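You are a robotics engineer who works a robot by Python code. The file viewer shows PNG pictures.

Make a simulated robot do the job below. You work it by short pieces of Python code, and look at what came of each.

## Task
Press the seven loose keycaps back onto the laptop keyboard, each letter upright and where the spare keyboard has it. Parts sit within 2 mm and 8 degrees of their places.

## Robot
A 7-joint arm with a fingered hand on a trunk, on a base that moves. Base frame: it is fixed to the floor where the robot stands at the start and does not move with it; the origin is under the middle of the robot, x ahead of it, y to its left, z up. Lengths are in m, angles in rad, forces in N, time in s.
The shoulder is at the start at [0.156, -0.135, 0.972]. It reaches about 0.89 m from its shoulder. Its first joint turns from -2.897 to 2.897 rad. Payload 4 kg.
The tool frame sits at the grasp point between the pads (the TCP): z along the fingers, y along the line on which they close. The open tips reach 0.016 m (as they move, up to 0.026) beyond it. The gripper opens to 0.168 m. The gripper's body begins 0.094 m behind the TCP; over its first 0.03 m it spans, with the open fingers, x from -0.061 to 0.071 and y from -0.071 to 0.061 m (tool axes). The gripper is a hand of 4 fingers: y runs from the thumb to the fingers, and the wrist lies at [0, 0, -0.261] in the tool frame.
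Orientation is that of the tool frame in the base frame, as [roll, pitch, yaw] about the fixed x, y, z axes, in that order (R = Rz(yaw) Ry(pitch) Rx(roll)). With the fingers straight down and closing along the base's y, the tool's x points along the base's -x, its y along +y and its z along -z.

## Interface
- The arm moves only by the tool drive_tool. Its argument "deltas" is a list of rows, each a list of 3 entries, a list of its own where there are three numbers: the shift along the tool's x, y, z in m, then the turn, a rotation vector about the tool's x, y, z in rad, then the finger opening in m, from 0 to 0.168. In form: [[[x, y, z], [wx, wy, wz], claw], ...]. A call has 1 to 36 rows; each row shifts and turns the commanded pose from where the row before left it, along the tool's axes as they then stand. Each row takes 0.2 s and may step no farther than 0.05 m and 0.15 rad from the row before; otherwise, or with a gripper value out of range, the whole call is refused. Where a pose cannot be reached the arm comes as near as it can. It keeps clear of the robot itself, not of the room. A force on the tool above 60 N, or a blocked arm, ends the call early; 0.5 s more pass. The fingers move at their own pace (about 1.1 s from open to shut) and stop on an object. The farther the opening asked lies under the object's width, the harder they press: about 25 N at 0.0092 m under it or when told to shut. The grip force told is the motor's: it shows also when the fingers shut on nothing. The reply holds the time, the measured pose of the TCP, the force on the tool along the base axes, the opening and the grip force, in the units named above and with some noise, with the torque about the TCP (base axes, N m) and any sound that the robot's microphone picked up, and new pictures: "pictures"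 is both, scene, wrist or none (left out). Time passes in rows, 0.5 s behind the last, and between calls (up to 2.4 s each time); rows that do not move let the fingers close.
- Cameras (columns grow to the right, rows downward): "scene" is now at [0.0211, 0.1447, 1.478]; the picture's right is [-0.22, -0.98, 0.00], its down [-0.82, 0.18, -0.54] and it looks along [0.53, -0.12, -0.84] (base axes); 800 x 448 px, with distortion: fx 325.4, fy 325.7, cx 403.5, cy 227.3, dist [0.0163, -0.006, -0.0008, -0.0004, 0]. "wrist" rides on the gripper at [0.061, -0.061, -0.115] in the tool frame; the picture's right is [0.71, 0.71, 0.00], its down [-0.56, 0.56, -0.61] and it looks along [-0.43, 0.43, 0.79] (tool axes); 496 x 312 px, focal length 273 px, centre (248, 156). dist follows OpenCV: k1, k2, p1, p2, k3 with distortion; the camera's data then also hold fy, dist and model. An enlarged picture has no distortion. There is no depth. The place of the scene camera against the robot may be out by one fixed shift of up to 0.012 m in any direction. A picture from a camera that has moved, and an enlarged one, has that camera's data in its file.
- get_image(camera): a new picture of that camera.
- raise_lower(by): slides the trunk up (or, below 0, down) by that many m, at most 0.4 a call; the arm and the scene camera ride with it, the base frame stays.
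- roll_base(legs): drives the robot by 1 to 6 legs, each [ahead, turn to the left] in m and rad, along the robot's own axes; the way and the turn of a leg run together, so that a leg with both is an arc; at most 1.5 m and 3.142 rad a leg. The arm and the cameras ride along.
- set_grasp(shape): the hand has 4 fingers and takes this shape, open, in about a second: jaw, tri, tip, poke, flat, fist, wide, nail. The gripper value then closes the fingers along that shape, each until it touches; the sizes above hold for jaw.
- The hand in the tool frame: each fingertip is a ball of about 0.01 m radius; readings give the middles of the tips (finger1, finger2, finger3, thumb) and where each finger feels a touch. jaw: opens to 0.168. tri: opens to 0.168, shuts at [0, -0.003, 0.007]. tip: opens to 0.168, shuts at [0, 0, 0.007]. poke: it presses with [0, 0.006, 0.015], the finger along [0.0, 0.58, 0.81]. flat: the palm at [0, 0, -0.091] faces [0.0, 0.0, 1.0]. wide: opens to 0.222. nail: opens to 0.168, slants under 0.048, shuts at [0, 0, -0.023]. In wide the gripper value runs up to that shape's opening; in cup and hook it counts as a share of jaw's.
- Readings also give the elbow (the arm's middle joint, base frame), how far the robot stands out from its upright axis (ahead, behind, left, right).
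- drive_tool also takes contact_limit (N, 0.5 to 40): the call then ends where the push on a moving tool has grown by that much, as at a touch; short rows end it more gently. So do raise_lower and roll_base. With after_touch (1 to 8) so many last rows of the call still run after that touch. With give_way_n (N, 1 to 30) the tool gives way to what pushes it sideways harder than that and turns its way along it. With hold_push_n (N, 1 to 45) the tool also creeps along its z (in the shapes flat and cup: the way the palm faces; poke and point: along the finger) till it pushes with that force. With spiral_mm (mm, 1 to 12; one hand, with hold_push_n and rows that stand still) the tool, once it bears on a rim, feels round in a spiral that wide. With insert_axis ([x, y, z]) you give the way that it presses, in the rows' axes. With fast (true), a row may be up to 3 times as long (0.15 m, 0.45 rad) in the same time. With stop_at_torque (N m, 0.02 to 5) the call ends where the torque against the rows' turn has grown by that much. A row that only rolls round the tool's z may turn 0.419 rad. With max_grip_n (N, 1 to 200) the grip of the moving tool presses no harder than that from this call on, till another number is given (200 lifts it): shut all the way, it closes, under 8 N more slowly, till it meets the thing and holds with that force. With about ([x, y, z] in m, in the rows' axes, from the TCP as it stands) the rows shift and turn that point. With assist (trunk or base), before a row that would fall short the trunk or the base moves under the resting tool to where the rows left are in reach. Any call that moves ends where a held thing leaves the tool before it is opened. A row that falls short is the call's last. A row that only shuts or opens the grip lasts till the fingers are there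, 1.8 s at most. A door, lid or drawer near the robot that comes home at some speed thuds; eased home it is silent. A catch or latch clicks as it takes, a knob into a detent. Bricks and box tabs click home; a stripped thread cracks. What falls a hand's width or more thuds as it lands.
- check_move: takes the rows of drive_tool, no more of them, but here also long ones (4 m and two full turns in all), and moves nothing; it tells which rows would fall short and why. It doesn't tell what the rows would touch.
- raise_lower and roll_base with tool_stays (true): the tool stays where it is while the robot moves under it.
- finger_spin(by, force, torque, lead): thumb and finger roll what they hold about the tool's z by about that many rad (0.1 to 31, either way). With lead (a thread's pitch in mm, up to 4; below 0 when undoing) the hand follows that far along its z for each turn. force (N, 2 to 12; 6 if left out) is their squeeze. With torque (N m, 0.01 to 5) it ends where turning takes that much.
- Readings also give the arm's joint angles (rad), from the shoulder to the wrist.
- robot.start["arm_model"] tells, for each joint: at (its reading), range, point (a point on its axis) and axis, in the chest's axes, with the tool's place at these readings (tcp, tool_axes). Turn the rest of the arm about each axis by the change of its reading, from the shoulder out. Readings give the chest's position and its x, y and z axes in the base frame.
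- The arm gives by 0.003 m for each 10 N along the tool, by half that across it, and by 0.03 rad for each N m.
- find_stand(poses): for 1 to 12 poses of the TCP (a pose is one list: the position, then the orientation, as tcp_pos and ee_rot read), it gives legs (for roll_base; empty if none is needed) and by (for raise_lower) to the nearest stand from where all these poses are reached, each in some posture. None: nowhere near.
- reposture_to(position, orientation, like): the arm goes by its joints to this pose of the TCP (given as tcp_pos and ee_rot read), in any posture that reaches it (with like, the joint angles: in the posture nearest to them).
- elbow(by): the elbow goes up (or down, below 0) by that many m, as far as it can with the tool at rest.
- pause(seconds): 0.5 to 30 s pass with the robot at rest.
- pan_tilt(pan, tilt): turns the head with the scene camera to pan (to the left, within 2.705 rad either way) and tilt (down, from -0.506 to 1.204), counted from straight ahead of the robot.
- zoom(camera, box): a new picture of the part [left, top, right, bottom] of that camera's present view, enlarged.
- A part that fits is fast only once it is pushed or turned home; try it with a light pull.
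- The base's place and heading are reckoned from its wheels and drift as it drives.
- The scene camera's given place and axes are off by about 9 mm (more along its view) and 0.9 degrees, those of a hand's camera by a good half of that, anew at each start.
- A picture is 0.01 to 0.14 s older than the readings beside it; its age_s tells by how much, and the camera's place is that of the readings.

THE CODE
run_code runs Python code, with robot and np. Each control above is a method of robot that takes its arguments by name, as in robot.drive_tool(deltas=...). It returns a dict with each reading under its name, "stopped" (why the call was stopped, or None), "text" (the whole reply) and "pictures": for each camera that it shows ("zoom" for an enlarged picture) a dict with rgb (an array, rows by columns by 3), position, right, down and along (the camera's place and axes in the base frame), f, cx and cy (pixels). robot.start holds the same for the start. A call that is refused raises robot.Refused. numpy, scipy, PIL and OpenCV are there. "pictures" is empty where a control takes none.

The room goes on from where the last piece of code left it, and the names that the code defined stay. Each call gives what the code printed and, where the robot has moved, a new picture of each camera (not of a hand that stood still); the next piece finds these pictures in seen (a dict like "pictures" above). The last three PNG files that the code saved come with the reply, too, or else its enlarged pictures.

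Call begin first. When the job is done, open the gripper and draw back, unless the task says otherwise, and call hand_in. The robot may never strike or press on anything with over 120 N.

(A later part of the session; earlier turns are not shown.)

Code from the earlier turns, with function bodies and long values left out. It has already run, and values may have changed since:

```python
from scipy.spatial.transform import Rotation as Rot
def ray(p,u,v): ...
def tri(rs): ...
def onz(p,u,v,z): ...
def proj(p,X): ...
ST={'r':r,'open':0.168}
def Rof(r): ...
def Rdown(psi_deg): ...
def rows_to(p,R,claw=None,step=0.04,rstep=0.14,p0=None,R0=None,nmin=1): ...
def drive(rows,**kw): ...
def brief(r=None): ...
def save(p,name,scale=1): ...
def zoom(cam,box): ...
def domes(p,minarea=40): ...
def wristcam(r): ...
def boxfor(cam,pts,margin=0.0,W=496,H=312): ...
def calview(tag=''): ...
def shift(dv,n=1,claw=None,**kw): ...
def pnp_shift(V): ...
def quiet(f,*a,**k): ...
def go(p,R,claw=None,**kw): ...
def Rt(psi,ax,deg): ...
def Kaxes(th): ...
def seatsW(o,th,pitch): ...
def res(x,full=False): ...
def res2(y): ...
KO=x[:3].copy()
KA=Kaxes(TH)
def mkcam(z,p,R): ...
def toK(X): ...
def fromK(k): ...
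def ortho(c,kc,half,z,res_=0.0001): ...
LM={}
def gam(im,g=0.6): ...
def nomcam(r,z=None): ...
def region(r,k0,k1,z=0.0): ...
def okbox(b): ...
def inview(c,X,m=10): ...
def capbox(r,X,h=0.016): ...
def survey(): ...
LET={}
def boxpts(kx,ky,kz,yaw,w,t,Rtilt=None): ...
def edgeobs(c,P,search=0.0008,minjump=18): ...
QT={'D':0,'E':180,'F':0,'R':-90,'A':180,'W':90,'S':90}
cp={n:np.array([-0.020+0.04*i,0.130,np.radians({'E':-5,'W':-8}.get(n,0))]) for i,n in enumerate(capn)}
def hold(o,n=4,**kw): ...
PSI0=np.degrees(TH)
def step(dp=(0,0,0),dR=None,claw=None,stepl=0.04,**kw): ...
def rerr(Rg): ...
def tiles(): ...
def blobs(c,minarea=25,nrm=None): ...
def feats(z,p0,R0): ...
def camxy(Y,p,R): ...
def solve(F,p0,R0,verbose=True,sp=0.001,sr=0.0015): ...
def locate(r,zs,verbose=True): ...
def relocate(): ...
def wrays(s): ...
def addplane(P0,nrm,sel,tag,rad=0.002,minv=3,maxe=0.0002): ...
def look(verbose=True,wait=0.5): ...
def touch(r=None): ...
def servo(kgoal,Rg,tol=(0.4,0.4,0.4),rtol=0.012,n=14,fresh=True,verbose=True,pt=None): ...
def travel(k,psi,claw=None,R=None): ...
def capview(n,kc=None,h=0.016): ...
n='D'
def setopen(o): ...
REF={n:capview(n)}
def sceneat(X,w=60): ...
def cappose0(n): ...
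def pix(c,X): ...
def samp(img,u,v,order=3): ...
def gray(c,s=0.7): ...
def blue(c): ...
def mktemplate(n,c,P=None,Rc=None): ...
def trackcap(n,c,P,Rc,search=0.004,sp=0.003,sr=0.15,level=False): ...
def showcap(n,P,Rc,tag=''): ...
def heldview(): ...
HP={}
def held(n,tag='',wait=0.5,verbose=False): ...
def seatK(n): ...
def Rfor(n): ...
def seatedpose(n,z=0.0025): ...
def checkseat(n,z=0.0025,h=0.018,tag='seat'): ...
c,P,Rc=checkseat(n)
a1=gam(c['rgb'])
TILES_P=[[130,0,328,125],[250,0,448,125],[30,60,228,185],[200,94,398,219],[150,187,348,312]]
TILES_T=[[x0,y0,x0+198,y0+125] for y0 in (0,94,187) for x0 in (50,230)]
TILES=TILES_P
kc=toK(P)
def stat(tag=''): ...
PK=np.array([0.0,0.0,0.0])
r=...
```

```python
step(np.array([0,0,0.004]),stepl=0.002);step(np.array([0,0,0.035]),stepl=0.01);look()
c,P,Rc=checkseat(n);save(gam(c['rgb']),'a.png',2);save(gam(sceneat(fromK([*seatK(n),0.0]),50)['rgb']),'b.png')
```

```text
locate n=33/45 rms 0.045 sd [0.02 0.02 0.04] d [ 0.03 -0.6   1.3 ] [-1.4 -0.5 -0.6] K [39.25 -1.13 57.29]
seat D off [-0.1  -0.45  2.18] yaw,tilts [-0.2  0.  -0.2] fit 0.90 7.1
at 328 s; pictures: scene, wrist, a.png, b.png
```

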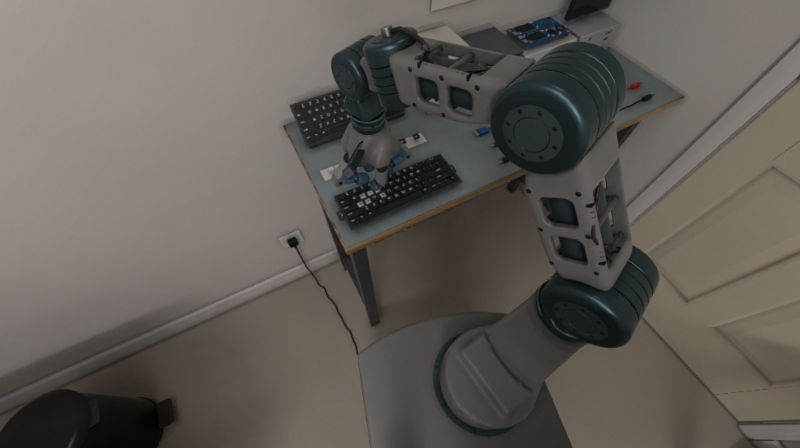

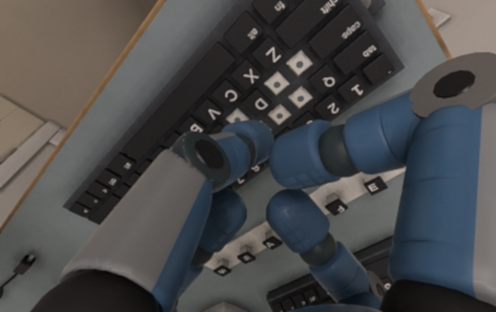

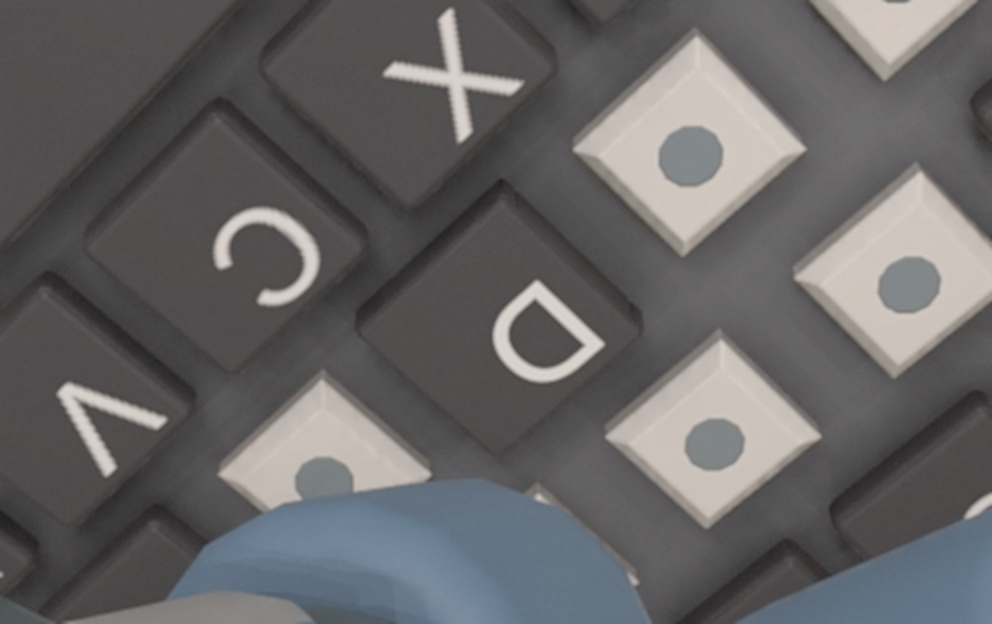

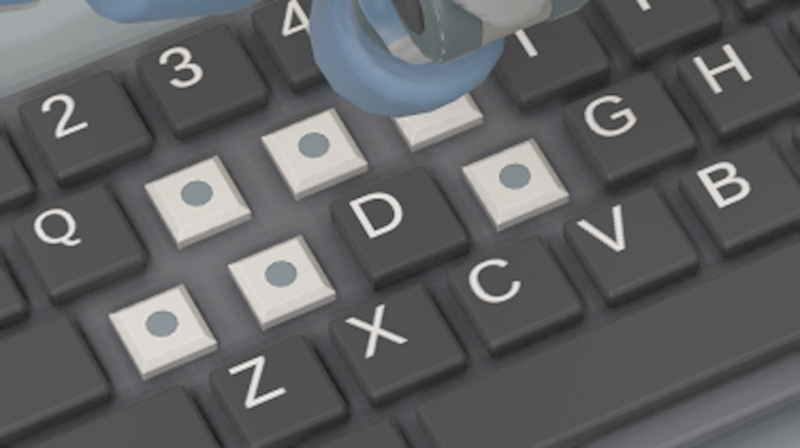

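```python
KNOWN=('time','tcp_pos','ee_rot','force','mean force','ft_torque','opening','grasp_force','shape','fingertips','touch','joint','elbow','trunk','robot x','stands','chest','head')
def extra(r): return [l for l in r['text'].split('\n') if not l.startswith(KNOWN)]
PK=np.array([0.001,0.0,0.0])
servo([*seatK(n),0.023],Rdown(PSI0-90),tol=(0.7,0.7,1),pt=PK,fresh=False,verbose=False)
step(KA@np.array([0,0,0.0195-toK(ST['p'])[2]]),stepl=0.001);look(False);stat()
for i in range(10):
    r=step(np.array([0,0,-0.0008]),stepl=0.0004);e1=extra(r);look(False,0.6);stat(str(e1+extra(ST['r'])))
    if e1 or extra(ST['r']) or ST['r']['mean force'][2]>10: break
```

```text
tipK [37.94  0.06 18.87] F(K) [-0.01  0.03  0.37] [] [-0.0006, 0.0005, 0.0071] n 21
[] tipK [38.83 -0.39 18.87] F(K) [0.02 0.44 0.36] ['touch: [-, -, -, [0.0011, -0.0003, 0.0181]]'] [-0.0006, 0.0005, 0.0071] n 21
[] tipK [38.51  0.12 18.7 ] F(K) [-0.41 -1.12  2.75] ['touch: [-, -, -, [-0.0001, -0.001, 0.018]]'] [-0.0006, 0.0005, 0.0071] n 21
[] tipK [38.47 -0.24 18.47] F(K) [ 0.04 -1.47  4.6 ] ['touch: [-, -, -, [0.0012, 0.0004, 0.0178]]'] [-0.0006, 0.0005, 0.0071] n 20
[] tipK [38.43 -0.86 18.45] F(K) [ 0.79 -1.51  6.25] ['touch: [-, -, -, [0.0012, 0.0008, 0.0177]]'] [0.0001, 0.0015, 0.0065] n 21
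[] tipK [38.44 -0.62 18.62] F(K) [ 0.7  -0.93  8.44] ['touch: [-, -, -, [0.0009, 0.0002, 0.0182]]'] [0.0001, 0.0015, 0.0065] n 21
[] tipK [38.47  0.11 18.02] F(K) [ 0.31 -1.23  7.89] ['touch: [-, -, -, [0.0014, -0.0005, 0.0172]]'] [-0.0003, -0.0005, 0.0061] n 21
[] tipK [38.54 -0.35 18.65] F(K) [-1.44 -2.66 10.46] ['touch: [-, -, -, [0.001, 0.0006, 0.0175]]'] [-0.0001, 0.0005, 0.0061] n 20
at 343 s; pictures: scene, wrist, 1060_zoom.png, 1061_zoom.png, 1062_zoom.png
```

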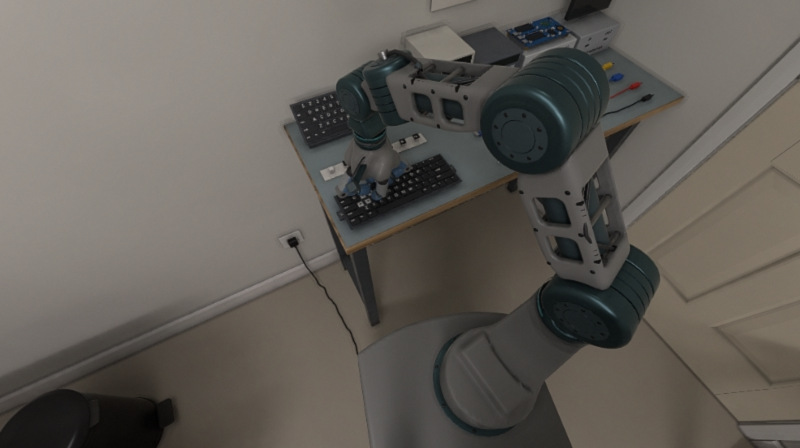

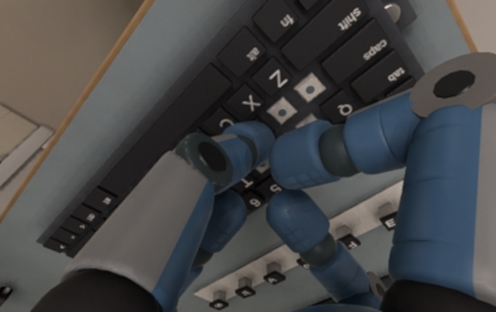

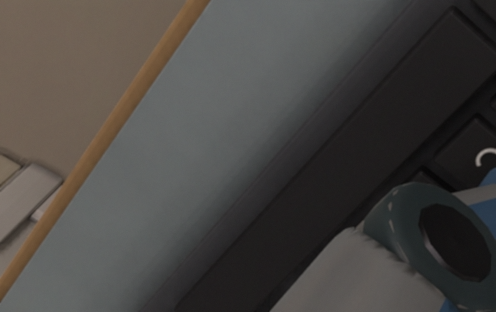

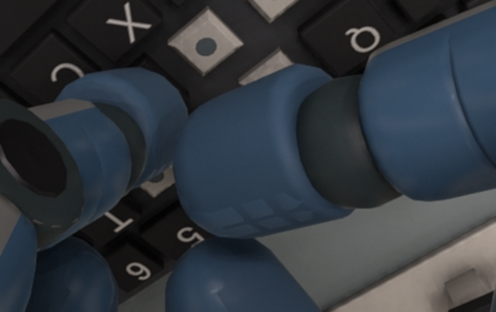

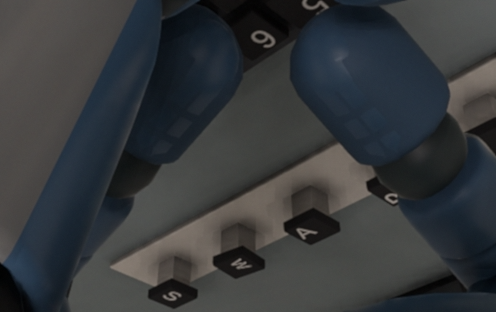

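```python
SOUNDS=[]
def note(r):
    e=extra(r)
    if e: SOUNDS.append((r['time'],e));print('  EXTRA',r['time'],e)
    return r
def drive(rows,**kw):
    r=robot.drive_tool(deltas=rows,**kw);ST['r']=r;ST['open']=rows[-1][2];note(r)
    if r['stopped']: print('STOPPED',r['stopped'])
    return r
def look(verbose=True,wait=0.5):
    r=note(robot.pause(seconds=wait));ST['r']=r
    zs=tiles();p,R,n=locate(r,zs,verbose);ST['p']=p;ST['R']=R;ST['n']=n;ST['zs']=zs
    return p,R
step(np.array([0,0,0.008]),stepl=0.002);step(np.array([0,0,0.035]),stepl=0.01);look()
def letters3d(ns,poses):
    rs={n:[] for n in ns};cs=[]
    for k,psi in poses:
        travel(k,psi);look(False);row=[]
        for n in ns:
            c=capview(n,np.r_[seatK(n),0.0016],0.014);row.append(c)
            for u,v,ar in blobs(c):
                X=toK(onz(c,u,v,KO[2]+0.0016))
                if np.linalg.norm(X[:2]-seatK(n)-[-0.0023,0.0024])<0.003 and 10<ar*(c['position'][2]-KO[2])**2*1e6<30: rs[n].append(ray(c,u,v))
        cs.append(row)
    for n in ns:
        if len(rs[n])<2: print(n,'few');continue
        X,e=tri(rs[n]);off=Rot.from_euler('z',-(cp[n][2]+np.radians(QT[n]))).apply(np.r_[toK(LET[n])[:2]-cp[n][:2],0])
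        print(n,'centre off',np.round((toK(X)[:2]-seatK(n)-off[:2])*1e3,2),'top z %.2f'%(toK(X)[2]*1e3),'err',np.round(np.array(e)*1e3,3))
    return cs
cs=letters3d(['D'],[([0.038,0.0,0.06],-75),([0.038,0.0,0.06],-20),([0.038,0.0,0.06],40),([0.038,0.0,0.06],100)])
save(gam(np.vstack([np.hstack([cs[0][0]['rgb'],cs[1][0]['rgb']]),np.hstack([cs[2][0]['rgb'],cs[3][0]['rgb']])])),'a.png',1.5)
```

```text
locate n=35/52 rms 0.037 sd [0.02 0.02 0.04] d [-0.48  0.75  0.13] [ 0.8 -0.4  1.5] K [40.08  0.6  57.21]
D centre off [ 0.13 -0.11] top z 1.58 err [0.014 0.026 0.022 0.004]
at 355 s; pictures: scene, wrist, a.png
```

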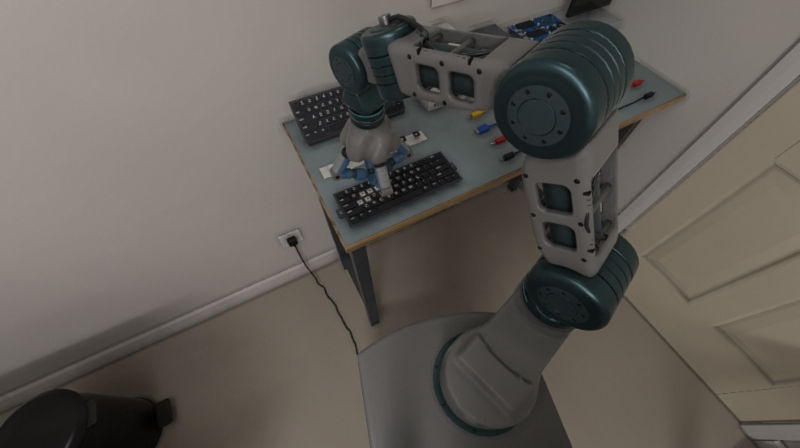

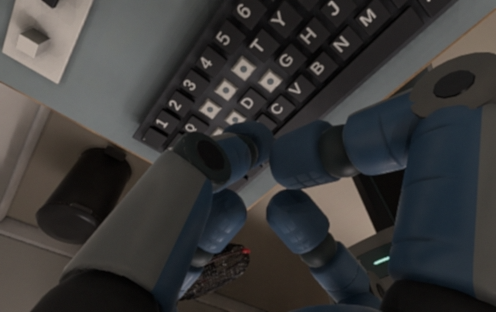

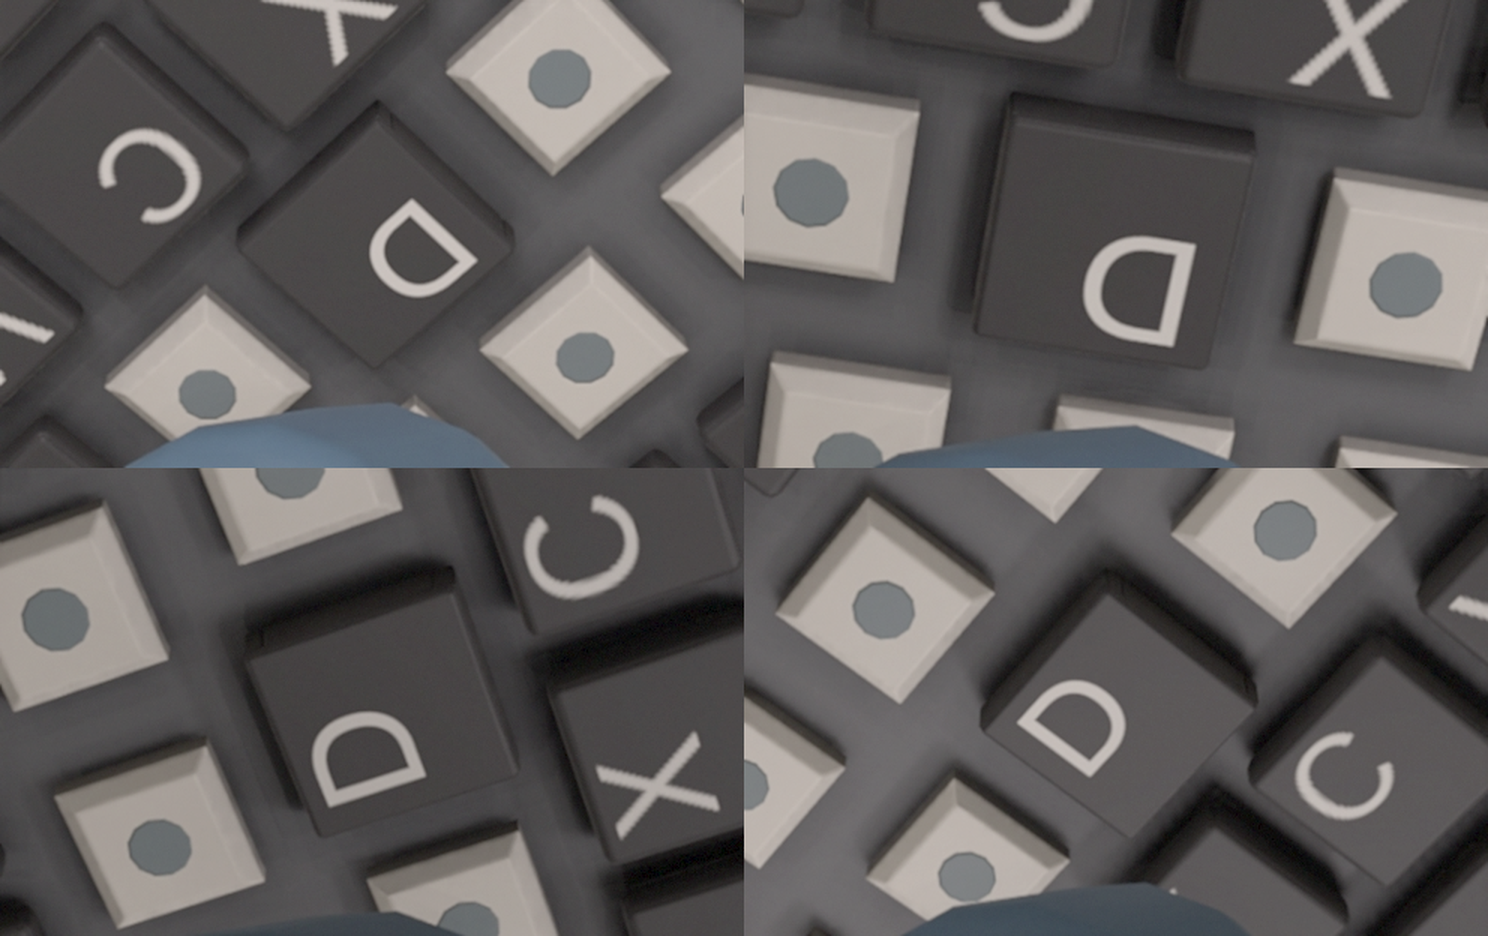

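```python
def letteroff(n): return Rot.from_euler('z',-(cp[n][2]+np.radians(QT[n]))).apply(np.r_[toK(LET[n])[:2]-cp[n][:2],0])[:2]
def quickpos(n,z=0.00158):
    c=capview(n,np.r_[seatK(n),0.0016],0.014)
    for u,v,ar in blobs(c):
        X=toK(onz(c,u,v,KO[2]+z))
        if np.linalg.norm(X[:2]-seatK(n)-[-0.0023,0.0024])<0.004 and 10<ar*(c['position'][2]-KO[2])**2*1e6<30:
            o=(X[:2]-seatK(n)-letteroff(n))*1e3;print(n,'letter-based offset',np.round(o,3));return o
def pstep(dk,sl=0.002,**kw): return step(KA@np.array(dk,float),stepl=sl,**kw)
def rub(n,start,vec,psi,F=1.5,ztop=0.00158):
    servo([*(seatK(n)+start),ztop+0.0215],Rdown(psi),tol=(0.8,0.8,1),pt=PK,verbose=False)
    pstep([0,0,ztop+0.0180-toK(ST['p'])[2]],0.001);look(False)
    for i in range(7):
        if ST['r']['mean force'][2]>F: break
        pstep([0,0,-0.0007]);look(False,0.6)
    stat('down')
    r=pstep([*vec,0],0.0005);print('end force',np.round(np.array(r['force'])@KA,1));look(False);stat('rubbed')
    pstep([0,0,0.005]);pstep([0,0,0.035],0.01);look(False)
travel([0.038,0,0.06],PSI0-90);look(False);quickpos(n)
rub(n,np.array([0.002,0.002]),(-0.004,-0.004),PSI0-90);quickpos(n);checkseat(n)
rub(n,np.array([-0.002,-0.002]),(0.004,0.004),PSI0-90);quickpos(n);c,_,_=checkseat(n);save(gam(c['rgb']),'a.png',1.5)
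```

```text
D letter-based offset [ 0.12  -0.089]
down tipK [40.93  2.45 18.42] F(K) [ 0.35 -0.69  2.2 ] ['touch: [-, -, -, [0.0008, 0.0002, 0.0178]]'] [-0.0011, 0.0001, 0.0062] n 20
end force [1.4 0.7 4.4]
rubbed tipK [37.53 -1.54 18.71] F(K) [1.42 0.13 3.12] ['touch: [-, -, -, [-0.0009, 0.0004, 0.0184]]'] [-0.0004, -0.0002, 0.0065] n 22
D letter-based offset [ 0.128 -0.072]
seat D off [-0.11 -0.47  2.22] yaw,tilts [-0.2  0.1 -0.3] fit 0.90 7.2
down tipK [35.84 -1.4  18.42] F(K) [-0.14 -0.53  2.37] ['touch: [-, -, -, [-0.0022, 0.0002, 0.0181]]'] [-0.0004, -0.0002, 0.0065] n 21
end force [0.5 0.2 0.5]
rubbed tipK [38.73  1.27 19.06] F(K) [-0.18  0.11  0.15] [] [-0.0004, -0.0002, 0.0065] n 22
D letter-based offset [ 0.115 -0.096]
seat D off [-0.1  -0.45  2.22] yaw,tilts [-0.2  0.  -0.2] fit 0.90 7.2
at 388 s; pictures: scene, wrist, a.png
```

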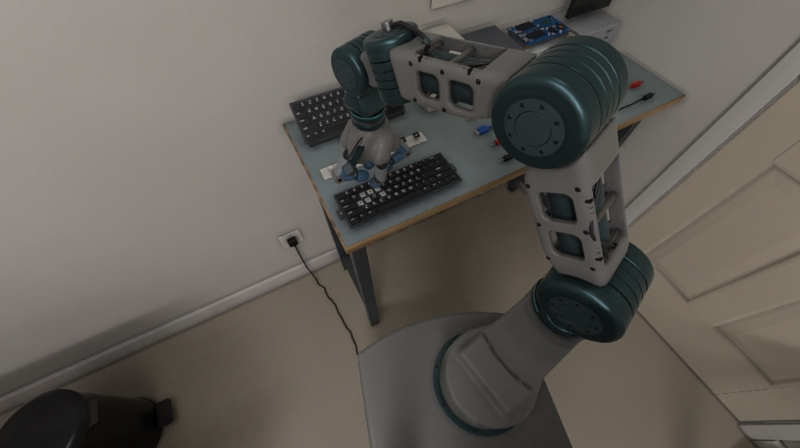

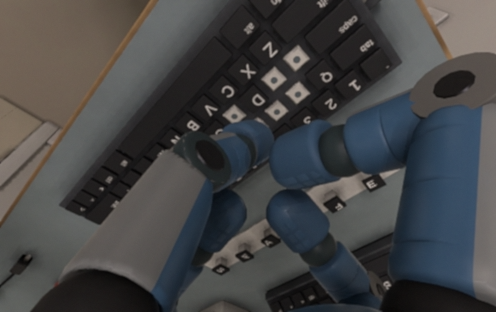

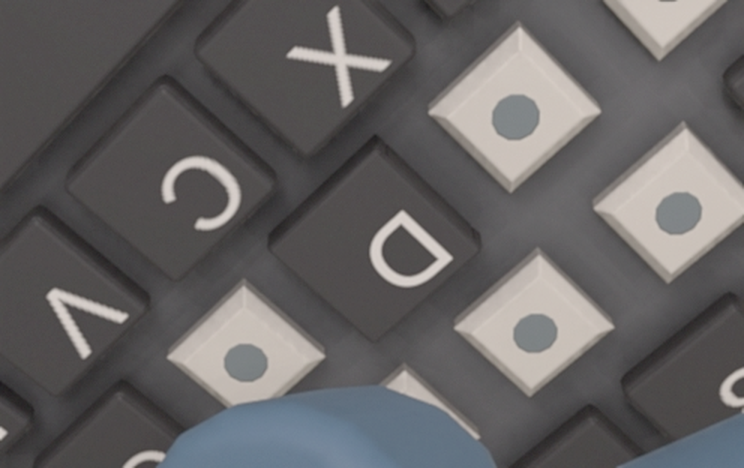

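```python
LM['seatD']=(fromK([*(seatK('D')+letteroff('D')+[0.00012,-0.00009]),0.00158]),0)
ZG=0.0068
def totip():
    global TILES
    r=note(robot.set_grasp(shape='tip'));ST['r']=r;ST['open']=0.168;TILES=TILES_T
    hold(0.014,8,max_grip_n=200);r=hold(0.022,6);print('open',r['opening'],r['grasp_force'],r['fingertips'][1],r['fingertips'][3])
def topoke():
    global TILES
    r=note(robot.set_grasp(shape='poke'));ST['r']=r;ST['open']=0.0;TILES=TILES_P;hold(0.0,4,max_grip_n=200)
def approach(n,psi):
    travel([*cp[n][:2],0.055],psi)
    servo([*cp[n][:2],0.028],Rdown(psi),tol=(0.8,0.8,1),verbose=False)
    servo([*cp[n][:2],0.014],Rdown(psi),tol=(0.9,0.9,1),fresh=False,verbose=False)
    ok=servo([*cp[n][:2],ZG],Rdown(psi),tol=(0.6,0.45,0.4),fresh=False,n=20,verbose=False)
    REF[n]=heldview();mktemplate(n,REF[n])
    P,Rc,s1,s2=trackcap(n,heldview(),*cappose0(n));showcap(n,P,Rc,'before');print(ok,s1,s2,'n',ST['n'],ST['sd'],touch())
    HP[n]=(ST['R'].T@(P-ST['p']),ST['R'].T@Rc)
totip()
n='F';psi=PSI0-90+np.degrees(cp[n][2])
approach(n,psi);LM.pop('cap'+n,None)
for o in (0.017,0.016,0.015,0.014,0.013):
    r=hold(o,6,max_grip_n=8);print(o,r['opening'],r['grasp_force'],r['fingertips'],touch())
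    if len(touch()) and touch()[0].count('[')>2: break
    hold(0.021,4)
held(n);save(ST['c'],'a.png',1.5)
```

```text
open 0.0218 0.0 [-0.0001, 0.0202, 0.0071] [0.0, -0.0212, 0.0068]
before F K [ 59.7  129.74   2.5 ] yaw,tilts [0. 0. 0.] in tool [-0.1  -0.04  4.67] normal in tool [ 0.003  0.003 -1.   ]
True 0.9734750762475356 0.4771291682055238 n 10 [0.0191 0.0234 0.0342] []
0.017 0.0153 0.1 [[0.1246, -0.0002, -0.0126], [-0.0001, 0.0182, 0.0067], [-0.1241, -0.0009, -0.0118], [0.0005, -0.018, 0.0073]] []
0.016 0.0171 4.0 [[0.1031, 0.0003, 0.0017], [-0.0002, 0.0144, 0.005], [-0.1089, 0.0009, -0.0001], [0.0, -0.0147, 0.0055]] ['touch: [-, [-0.0004, 0.0075, 0.0065], [-0.1149, -0.0011, 0.0061], [0.0002, -0.008, 0.0062]]']
 F K [ 59.75 129.38   2.92] yaw,tilts [-0.2 -0.3  2.6] in tool [-0.28 -0.38  4.57] normal in tool [ 0.005 -0.043 -0.999]
   fit 0.91 5.3 tcpK [ 59.47 129.75   7.49] n 9 0.0171 3.1 [-0.27, 0.26, 0.71] ['touch: [-, [0.0001, 0.0072, 0.0064], [-0.1154, 0.0004, 0.0046], [-0.0004, -0.0076, 0.0058]]'] [0.0004, 0.0166, 0.0061] [-0.0002, -0.0157, 0.0057]
at 408 s; pictures: scene, wrist, a.png
```

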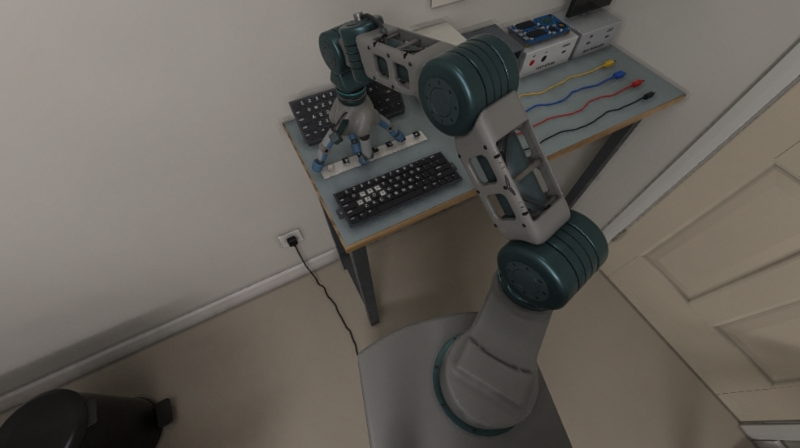

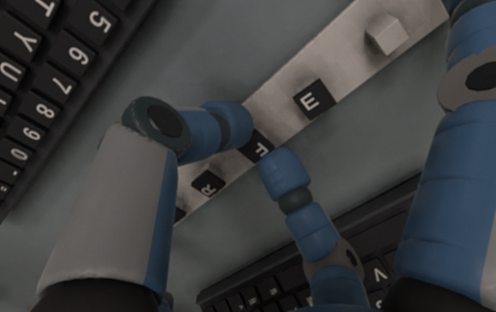

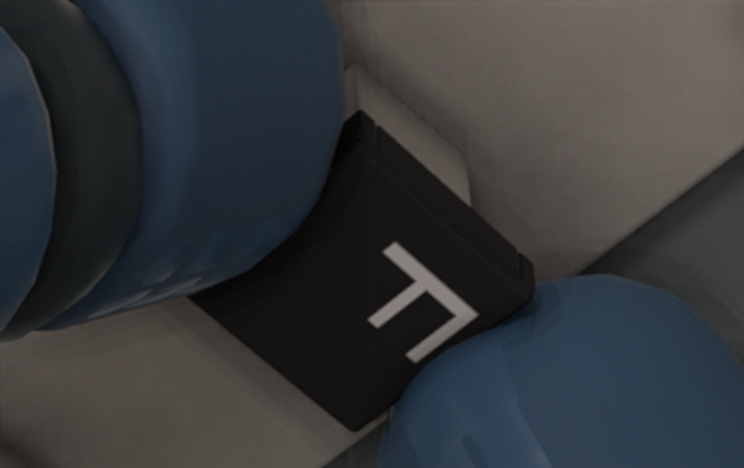

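```python
r=hold(0.022,5,max_grip_n=2);print(r['opening'],r['grasp_force'],r['fingertips'],touch())
look();P,Rc,s1,s2=trackcap(n,heldview(),*cappose0(n));showcap(n,P,Rc,'after')
save(gam(sceneat(fromK([0.16,0.13,0.0]),70)['rgb']),'b.png')
```

```text
0.0203 0.0 [[0.1076, -0.0003, -0.0011], [-0.0003, 0.018, 0.0047], [-0.11, 0.0003, -0.0008], [0.0003, -0.0178, 0.0059]] ['touch: [-, -, [-0.1139, -0.0003, 0.0065], -]']
locate n=9/13 rms 0.024 sd [0.02 0.03 0.04] d [-0.02 -0.56 -0.41] [ 0.  -0.9  0. ] K [ 59.74 129.79   7.77]
after F K [ 59.57 129.26   2.37] yaw,tilts [-0.1  0.   0. ] in tool [ 0.18 -0.55  5.4 ] normal in tool [-0.002  0.003 -1.   ]
at 410 s; pictures: scene, wrist, b.png
```

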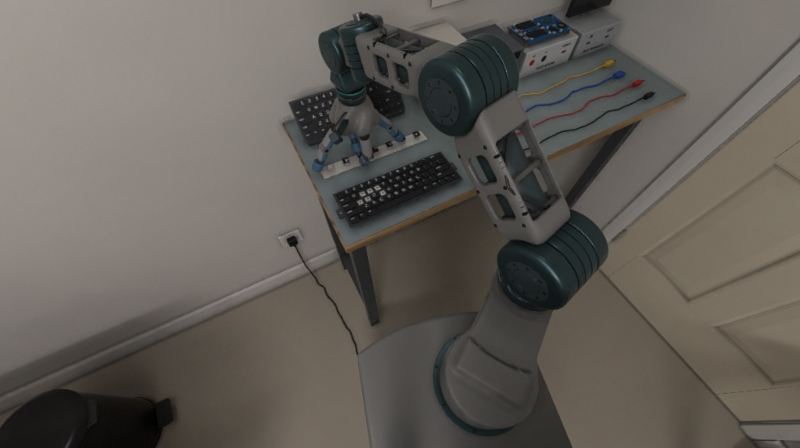

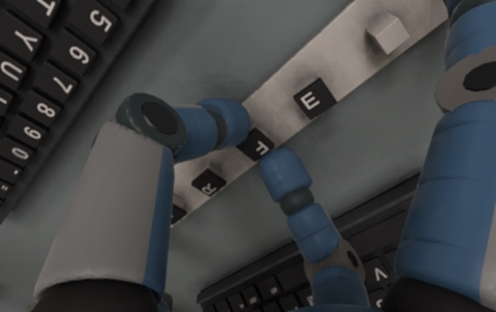

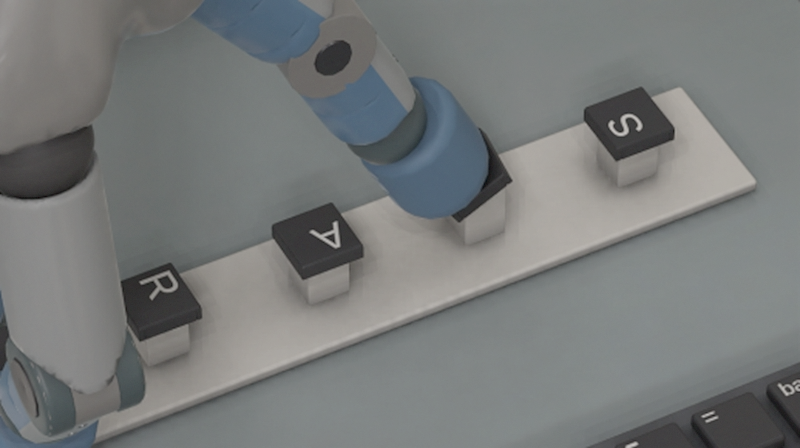

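```python
r=pstep([0,0,0.008],0.0008);print(r['opening'],r['grasp_force'],r['fingertips'],touch())
look()
save(gam(sceneat(fromK([0.16,0.13,0.0]),70)['rgb']),'b.png')
```

```text
0.0236 0.2 [[0.1239, 0.0001, -0.0127], [0.0, 0.0197, 0.0064], [-0.1239, 0.0006, -0.0118], [-0.0002, -0.0202, 0.0061]] []
locate n=14/18 rms 0.031 sd [0.02 0.03 0.04] d [-0.36 -1.17 -0.26] [ 0.  -1.   0.3] K [ 57.77 130.9   14.02]
at 413 s; pictures: scene, wrist, b.png
```

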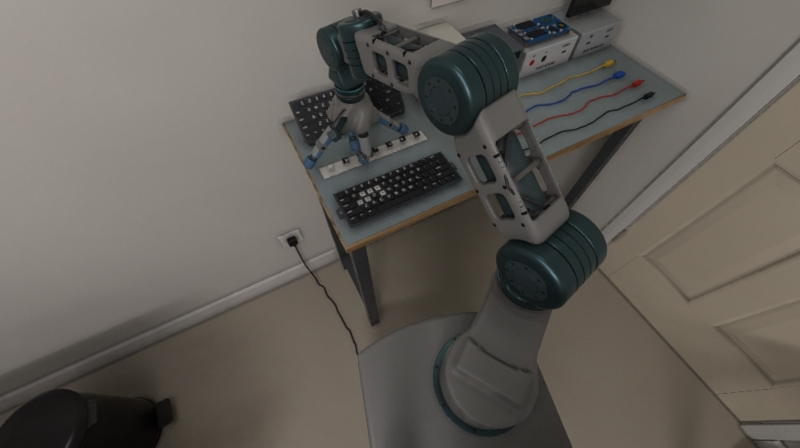

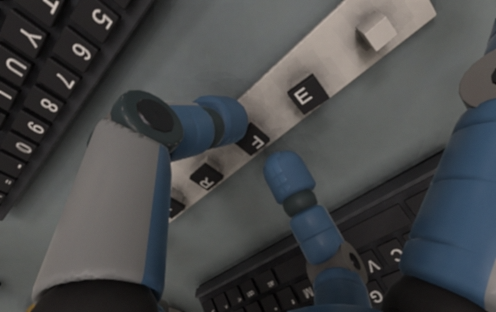

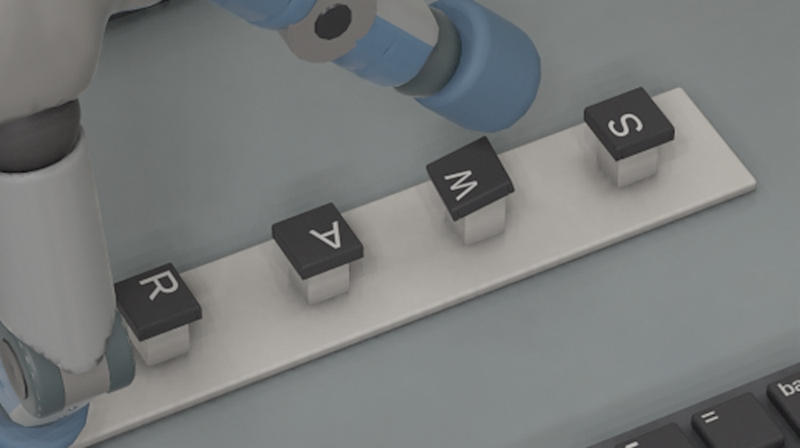

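```python
LM.pop('capW',None)
def Rlean(psi,deg): return KA@Rot.from_euler('y',-deg,degrees=True).as_matrix()@KA.T@Rdown(psi)   # deg>0 raises the keyboard-right side
PIN=np.array([0,0,0.007])
def onpost(n,tag=''):
    look(False);t,Rr=cappose0(n);P,Rc,s1,s2=trackcap(n,heldview(),t,Rr);showcap(n,P,Rc,tag);ST['cap']=(P,Rc);HP[n]=(ST['R'].T@(P-ST['p']),ST['R'].T@Rc);return P,Rc
Rg=Rlean(psi,4)
P,Rc=onpost(n)
servo([*toK(P)[:2],0.007],Rg,tol=(0.9,0.9,1),pt=PIN,fresh=False,verbose=False)
def reltest(F,o,nrows=6):
    P,Rc=onpost(n,'start')
    ok=servo([*cp[n][:2],ZG-0.007],Rg,tol=(0.7,0.6,0.5),pt=PIN,fresh=False,verbose=False,n=20)
    onpost(n,'pre')
    r=hold(0.009,8,max_grip_n=F);print(r['fingertips'])
    pstep([0,0,0.0016]);held(n,'lifted',1.0);P0=ST['cap'][0]
    r=hold(o,nrows);print('released',r['opening'],r['grasp_force'],r['fingertips'],touch())
    P,Rc=onpost(n,'landed');print('==> F',F,'o',o,'shift',np.round((P-P0)@KA*1e3,2))
    r=hold(0.022,6);print(r['fingertips'])
reltest(2,0.021)
```

```text
F K [ 59.61 129.31   2.29] yaw,tilts [-0.2  0.1  0.1] in tool [-1.82 -1.61 11.7 ] normal in tool [-0.002  0.002 -1.   ]
start F K [ 59.58 129.27   2.38] yaw,tilts [-0.1  0.   0.1] in tool [ 0.18 -0.21 11.59] normal in tool [-0.066 -0.004 -0.998]
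pre F K [ 59.48 129.17   2.56] yaw,tilts [-0.2 -0.  -0. ] in tool [ 0.52 -0.96  4.49] normal in tool [-0.066 -0.002 -0.998]
[[0.1155, 0.0, -0.0062], [-0.0002, 0.016, 0.0067], [-0.12, 0.0005, -0.0087], [0.0001, -0.0155, 0.0055]]
lifted F K [ 59.54 130.06   3.23] yaw,tilts [-0.1 -0.1 -0.1] in tool [ 0.42 -0.11  4.71] normal in tool [-0.064  0.    -0.998]
   fit 0.93 4.4 tcpK [ 59.65 130.18   7.95] n 12 0.0136 1.8 [0.11, 0.08, -0.09] ['touch: [-, [0.0005, 0.0077, 0.0059], -, [0.0001, -0.0079, 0.0057]]'] [-0.0002, 0.016, 0.0067] [0.0001, -0.0155, 0.0055]
released 0.0206 0.0 [[0.1241, 0.0011, -0.0119], [-0.0006, 0.0198, 0.0062], [-0.1239, 0.0004, -0.0114], [0.0003, -0.0199, 0.0067]] []
landed F K [ 59.47 129.73   2.55] yaw,tilts [-0.1  0.  -0. ] in tool [ 0.56 -0.44  5.37] normal in tool [-0.066 -0.002 -0.998]
==> F 2 o 0.021 shift [-0.08 -0.33 -0.68]
[[0.1241, 0.0011, -0.0119], [-0.0006, 0.0198, 0.0062], [-0.1239, 0.0004, -0.0114], [-0.0002, -0.0204, 0.0069]]
at 424 s; pictures: scene, wrist, 1402_zoom.png, 1403_zoom.png, 1404_zoom.png
```

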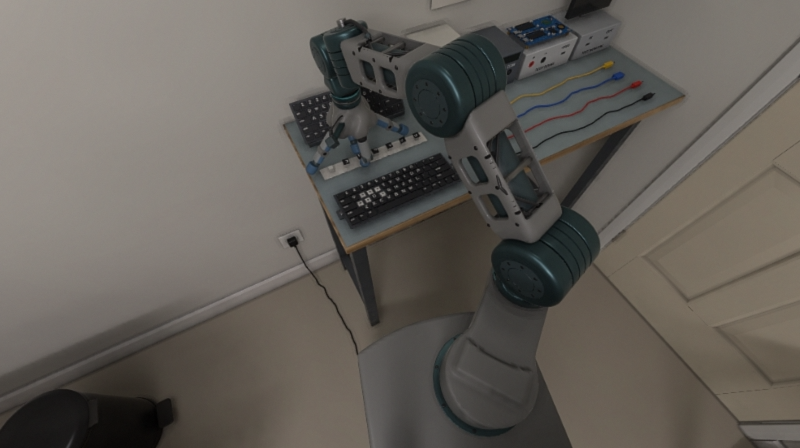

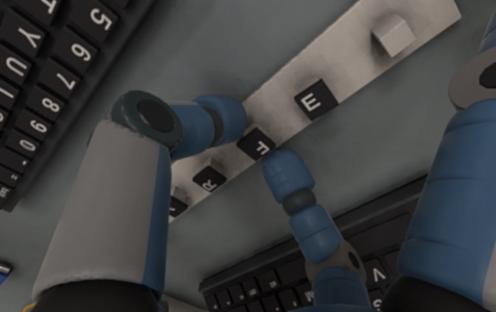

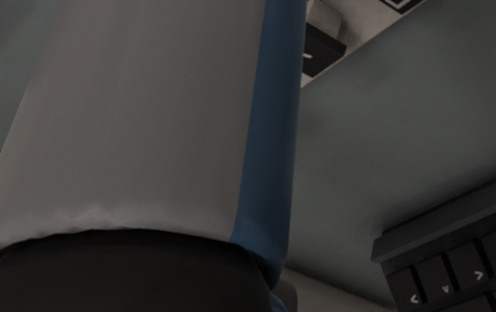

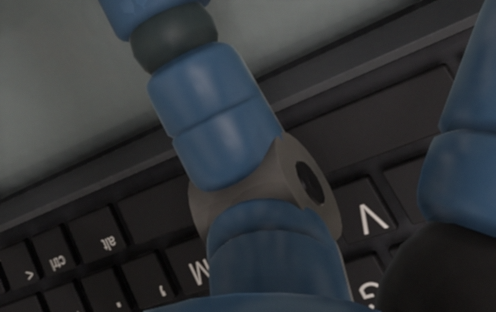

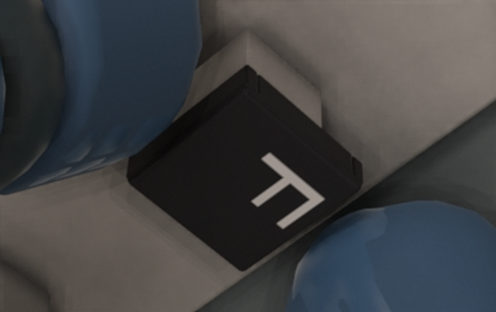

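```python
def qheld(n,wait=0.5): return quiet(held,n,'',wait)
def reltest(F,o,F2=None,nrows=6):
    quiet(onpost,n)
    ok=servo([*cp[n][:2],ZG-0.007],Rg,tol=(0.7,0.6,0.5),pt=PIN,fresh=False,verbose=False,n=20)
    quiet(onpost,n)
    r=hold(0.009,8,max_grip_n=F);qheld(n)
    for i in range(10):
        k=toK(ST['cap'][0]);e=np.r_[cp[n][:2],0.0043]-k
        if abs(e[2])<0.0005 and np.abs(e[:2]).max()<0.0007: break
        pstep(e*0.7);qheld(n)
    if F2: hold(0.009,6,max_grip_n=F2)
    held(n,'lifted',1.0);P0=ST['cap'][0]
    r=hold(o,nrows);print('released',r['opening'],r['grasp_force'],r['fingertips'],touch())
    P,Rc=onpost(n,'landed');d=(P-P0)@KA*1e3;print('==> F',F,F2,'o',o,'shift',np.round(d,2),'v mm/s',np.round(d[:2]/np.sqrt(2*max(-d[2],0.1)/9810),1))
    r=hold(0.022,6)
    return abs(Rc[2,2])>0.998
for args in ((2,0.021),(2,0.0165),(1,0.021),(1,0.0165)):
    if not reltest(*args): break
```

```text
lifted F K [ 60.03 130.25   4.  ] yaw,tilts [-0.   0.1 -0.1] in tool [-0.32 -0.22  4.58] normal in tool [-0.067 -0.001 -0.998]
   fit 0.97 3.5 tcpK [ 59.41 130.48   8.55] n 12 0.01 1.9 [0.26, 0.02, 0.05] ['touch: [-, [-0.0005, 0.0088, 0.0066], -, [0.0006, -0.0078, 0.0072]]'] [-0.0001, 0.015, 0.007] [-0.0007, -0.0168, 0.0074]
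released 0.0201 0.0 [[0.124, 0.0006, -0.0134], [0.0002, 0.0197, 0.0066], [-0.1237, 0.0002, -0.0127], [0.0003, -0.0198, 0.0067]] []
landed F K [ 59.93 130.24   2.59] yaw,tilts [-0.2  0.  -0. ] in tool [-0.13 -0.21  5.97] normal in tool [-0.066 -0.001 -0.998]
==> F 2 None o 0.021 shift [-0.1  -0.01 -1.41] v mm/s [-6.1 -0.6]
lifted F K [ 60.03 130.15   4.2 ] yaw,tilts [-0.1 -0.  -0.4] in tool [-0.96  0.35  4.2 ] normal in tool [-0.066  0.006 -0.998]
   fit 0.94 3.6 tcpK [ 58.8  129.81   8.33] n 12 0.0099 2.2 [-0.01, 0.05, 0.05] ['touch: [-, [0.0003, 0.0075, 0.0071], -, [0.0002, -0.0076, 0.0074]]'] [0.0, 0.0161, 0.0068] [0.0005, -0.0149, 0.0068]
released 0.0171 0.0 [[0.1243, 0.0005, -0.0134], [0.0005, 0.0179, 0.006], [-0.1241, 0.0003, -0.0135], [0.0001, -0.0183, 0.0063]] []
landed F K [ 60.05 129.94   2.49] yaw,tilts [-0.2 -0.  -0. ] in tool [-0.84  0.14  5.9 ] normal in tool [-0.066 -0.002 -0.998]
==> F 2 None o 0.0165 shift [ 0.01 -0.21 -1.71] v mm/s [  0.8 -11.3]
lifted F K [ 59.15 130.05   3.97] yaw,tilts [-0.3 -0.1 -0.1] in tool [-0.11  0.16  4.16] normal in tool [-0.064  0.    -0.998]
   fit 0.97 3.1 tcpK [ 58.77 129.9    8.12] n 12 0.0155 0.9 [0.28, -0.17, -0.14] ['touch: [-, [0.0, 0.0086, 0.0064], -, [0.0001, -0.0077, 0.0069]]'] [0.0003, 0.017, 0.0055] [0.0006, -0.0162, 0.0061]
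released 0.0215 0.1 [[0.1239, 0.0003, -0.0124], [0.0003, 0.0202, 0.0061], [-0.1236, 0.0002, -0.0122], [-0.0001, -0.0199, 0.0054]] []
landed F K [ 59.09 129.98   2.57] yaw,tilts [-0.3  0.  -0. ] in tool [0.06 0.09 5.55] normal in tool [-0.067 -0.002 -0.998]
==> F 1 None o 0.021 shift [-0.06 -0.07 -1.4 ] v mm/s [-3.8 -4.1]
lifted F K [ 59.61 130.35   4.39] yaw,tilts [-0.5 -0.  -1.2] in tool [ 1.02 -0.18  4.24] normal in tool [-0.066  0.019 -0.998]
   fit 0.97 2.6 tcpK [ 60.35 130.54   8.69] n 12 0.0141 1.2 [-0.03, -0.22, 0.07] ['touch: [-, [0.0, 0.0082, 0.0072], -, [-0.0003, -0.0084, 0.0051]]'] [-0.0003, 0.0161, 0.0061] [0.0002, -0.0171, 0.0057]
released 0.0161 0.1 [[0.1236, 0.0003, -0.0119], [-0.0004, 0.0182, 0.0073], [-0.1239, -0.0001, -0.013], [0.0003, -0.0173, 0.0052]] []
landed F K [ 59.61 130.45   2.4 ] yaw,tilts [-0.5 -0.   0.1] in tool [ 1.16 -0.08  6.22] normal in tool [-0.066 -0.003 -0.998]
==> F 1 None o 0.0165 shift [-0.    0.09 -1.98] v mm/s [-0.2  4.7]
at 479 s; pictures: scene, wrist, 1756_zoom.png, 1757_zoom.png, 1758_zoom.png
```

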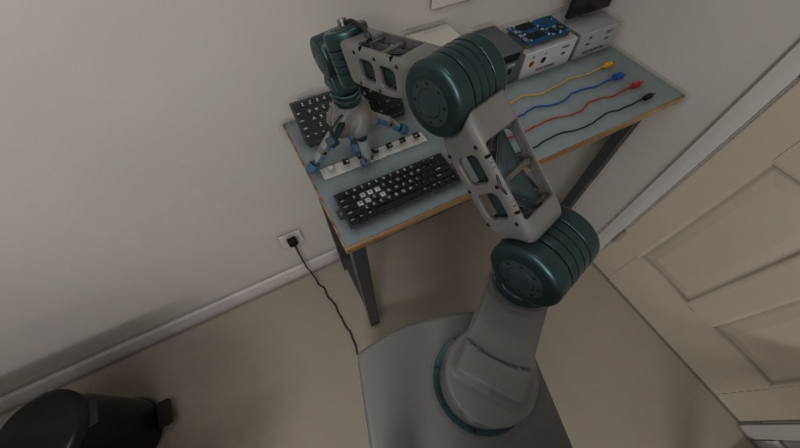

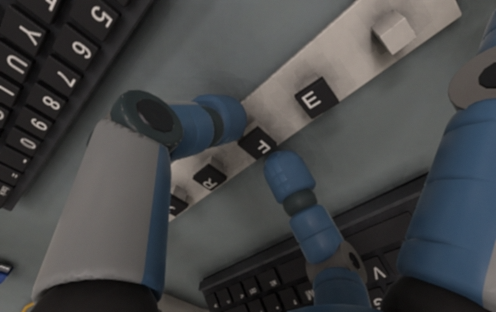

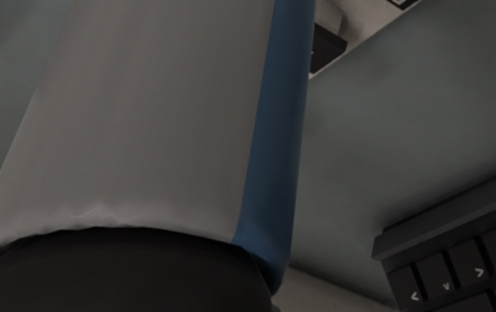

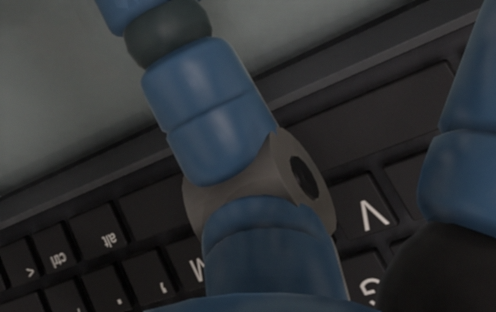

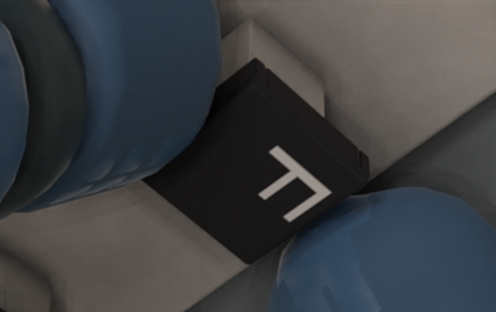

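```python
def pick(n,Rg,F=2):
    P,Rc=quiet(onpost,n)
    ok=servo([*toK(P)[:2],ZG-0.007],Rg,tol=(0.5,0.5,0.35),pt=PIN,fresh=False,verbose=False,n=20)
    onpost(n,'pre')
    r=hold(0.009,8,max_grip_n=F);print(r['fingertips']);held(n,'gripped')
    pstep([0,0,0.005],0.002);held(n,'lift5',1.0)
def Rplace(n):
    """tool orientation with no roll that holds the cap level and upright"""
    t,Rr=HP[n];R=KA@Rr.T
    yv=R[:,1].copy();yv[2]=0;yv/=np.linalg.norm(yv);ax=np.cross(R[:,1],yv)
    return Rot.from_rotvec(ax).as_matrix()@R
def capctr(n): # tool point in the middle of the held cap
    t,Rr=HP[n];return t-0.002*Rr[:,2]
def carry(n,via=None):
    pstep([0,0,0.035],0.01);ST['r']=robot.pause(seconds=0.5)
    Rg=Rplace(n)
    if via is not None: travel(*via)
    travel([*seatK(n),0.045],0,R=Rg);held(n,'over')
def lower(n,ztip=0.0203,tol=0.25):
    Rg=Rplace(n);pt=capctr(n);dz=(Rg@pt)[2]
    servo([*seatK(n),0.027+dz],Rg,tol=(0.8,0.8,1),pt=pt,fresh=False,verbose=False)
    hold(0.009,6,max_grip_n=1);held(n,'1N',1.0)
    Rg=Rplace(n);pt=capctr(n);dz=(Rg@pt)[2]
    servo([*seatK(n),ztip+0.0015+dz],Rg,tol=(0.7,0.7,0.7),pt=pt,fresh=False,verbose=False)
    for it in range(3):
        ok=servo([*seatK(n),ztip+dz],Rg,tol=(tol,tol,0.6),pt=pt,fresh=False,verbose=False,n=25)
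        held(n,'final');pt=capctr(n)
        e=(toK(ST['p']+ST['R']@pt)[:2]-seatK(n))*1e3
        if np.abs(e).max()<tol+0.08: break
    print('err',e,'ok',ok)
pick(n,Rg);carry(n);save(ST['c'],'a.png',1.5)
```

```text
pre F K [ 59.5  130.34   2.61] yaw,tilts [-0.6 -0.  -0. ] in tool [-0.63  0.02  4.47] normal in tool [-0.066 -0.002 -0.998]
[[0.1156, 0.0001, -0.0067], [-0.0006, 0.0149, 0.0064], [-0.1162, 0.0001, -0.0063], [-0.0001, -0.0156, 0.0071]]
gripped F K [ 59.68 129.98   2.46] yaw,tilts [-0.2 -0.   0.6] in tool [-0.8  -0.33  4.62] normal in tool [-0.066 -0.013 -0.998]
   fit 0.90 4.1 tcpK [ 58.57 130.32   7.02] n 13 0.0111 1.6 [0.15, -0.42, -0.35] ['touch: [-, [0.0, 0.0065, 0.0071], -, [-0.0005, -0.0077, 0.0075]]'] [-0.0006, 0.0149, 0.0064] [-0.0001, -0.0156, 0.0071]
lift5 F K [ 59.83 130.58   7.26] yaw,tilts [-0.2  0.   0.6] in tool [-0.78 -0.36  4.58] normal in tool [-0.066 -0.013 -0.998]
   fit 0.97 4.0 tcpK [ 58.74 130.95  11.78] n 12 0.0111 1.9 [-0.15, 0.08, 0.09] ['touch: [-, [-0.0005, 0.0063, 0.0076], -, [-0.0003, -0.0081, 0.0065]]'] [-0.0006, 0.0149, 0.0064] [-0.0001, -0.0156, 0.0071]
over F K [58.25 -0.91 40.95] yaw,tilts [ 0.2 -0.5  0.7] in tool [-0.76 -0.35  4.5 ] normal in tool [-0.066 -0.011 -0.998]
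   fit 0.95 4.2 tcpK [57.16 -0.58 45.38] n 39 0.0111 2.5 [0.23, -0.25, 0.28] ['touch: [-, [-0.0001, 0.0066, 0.0069], -, [0.0005, -0.0078, 0.0074]]'] [-0.0006, 0.0149, 0.0064] [-0.0001, -0.0156, 0.0071]
at 489 s; pictures: scene, wrist, a.png
```

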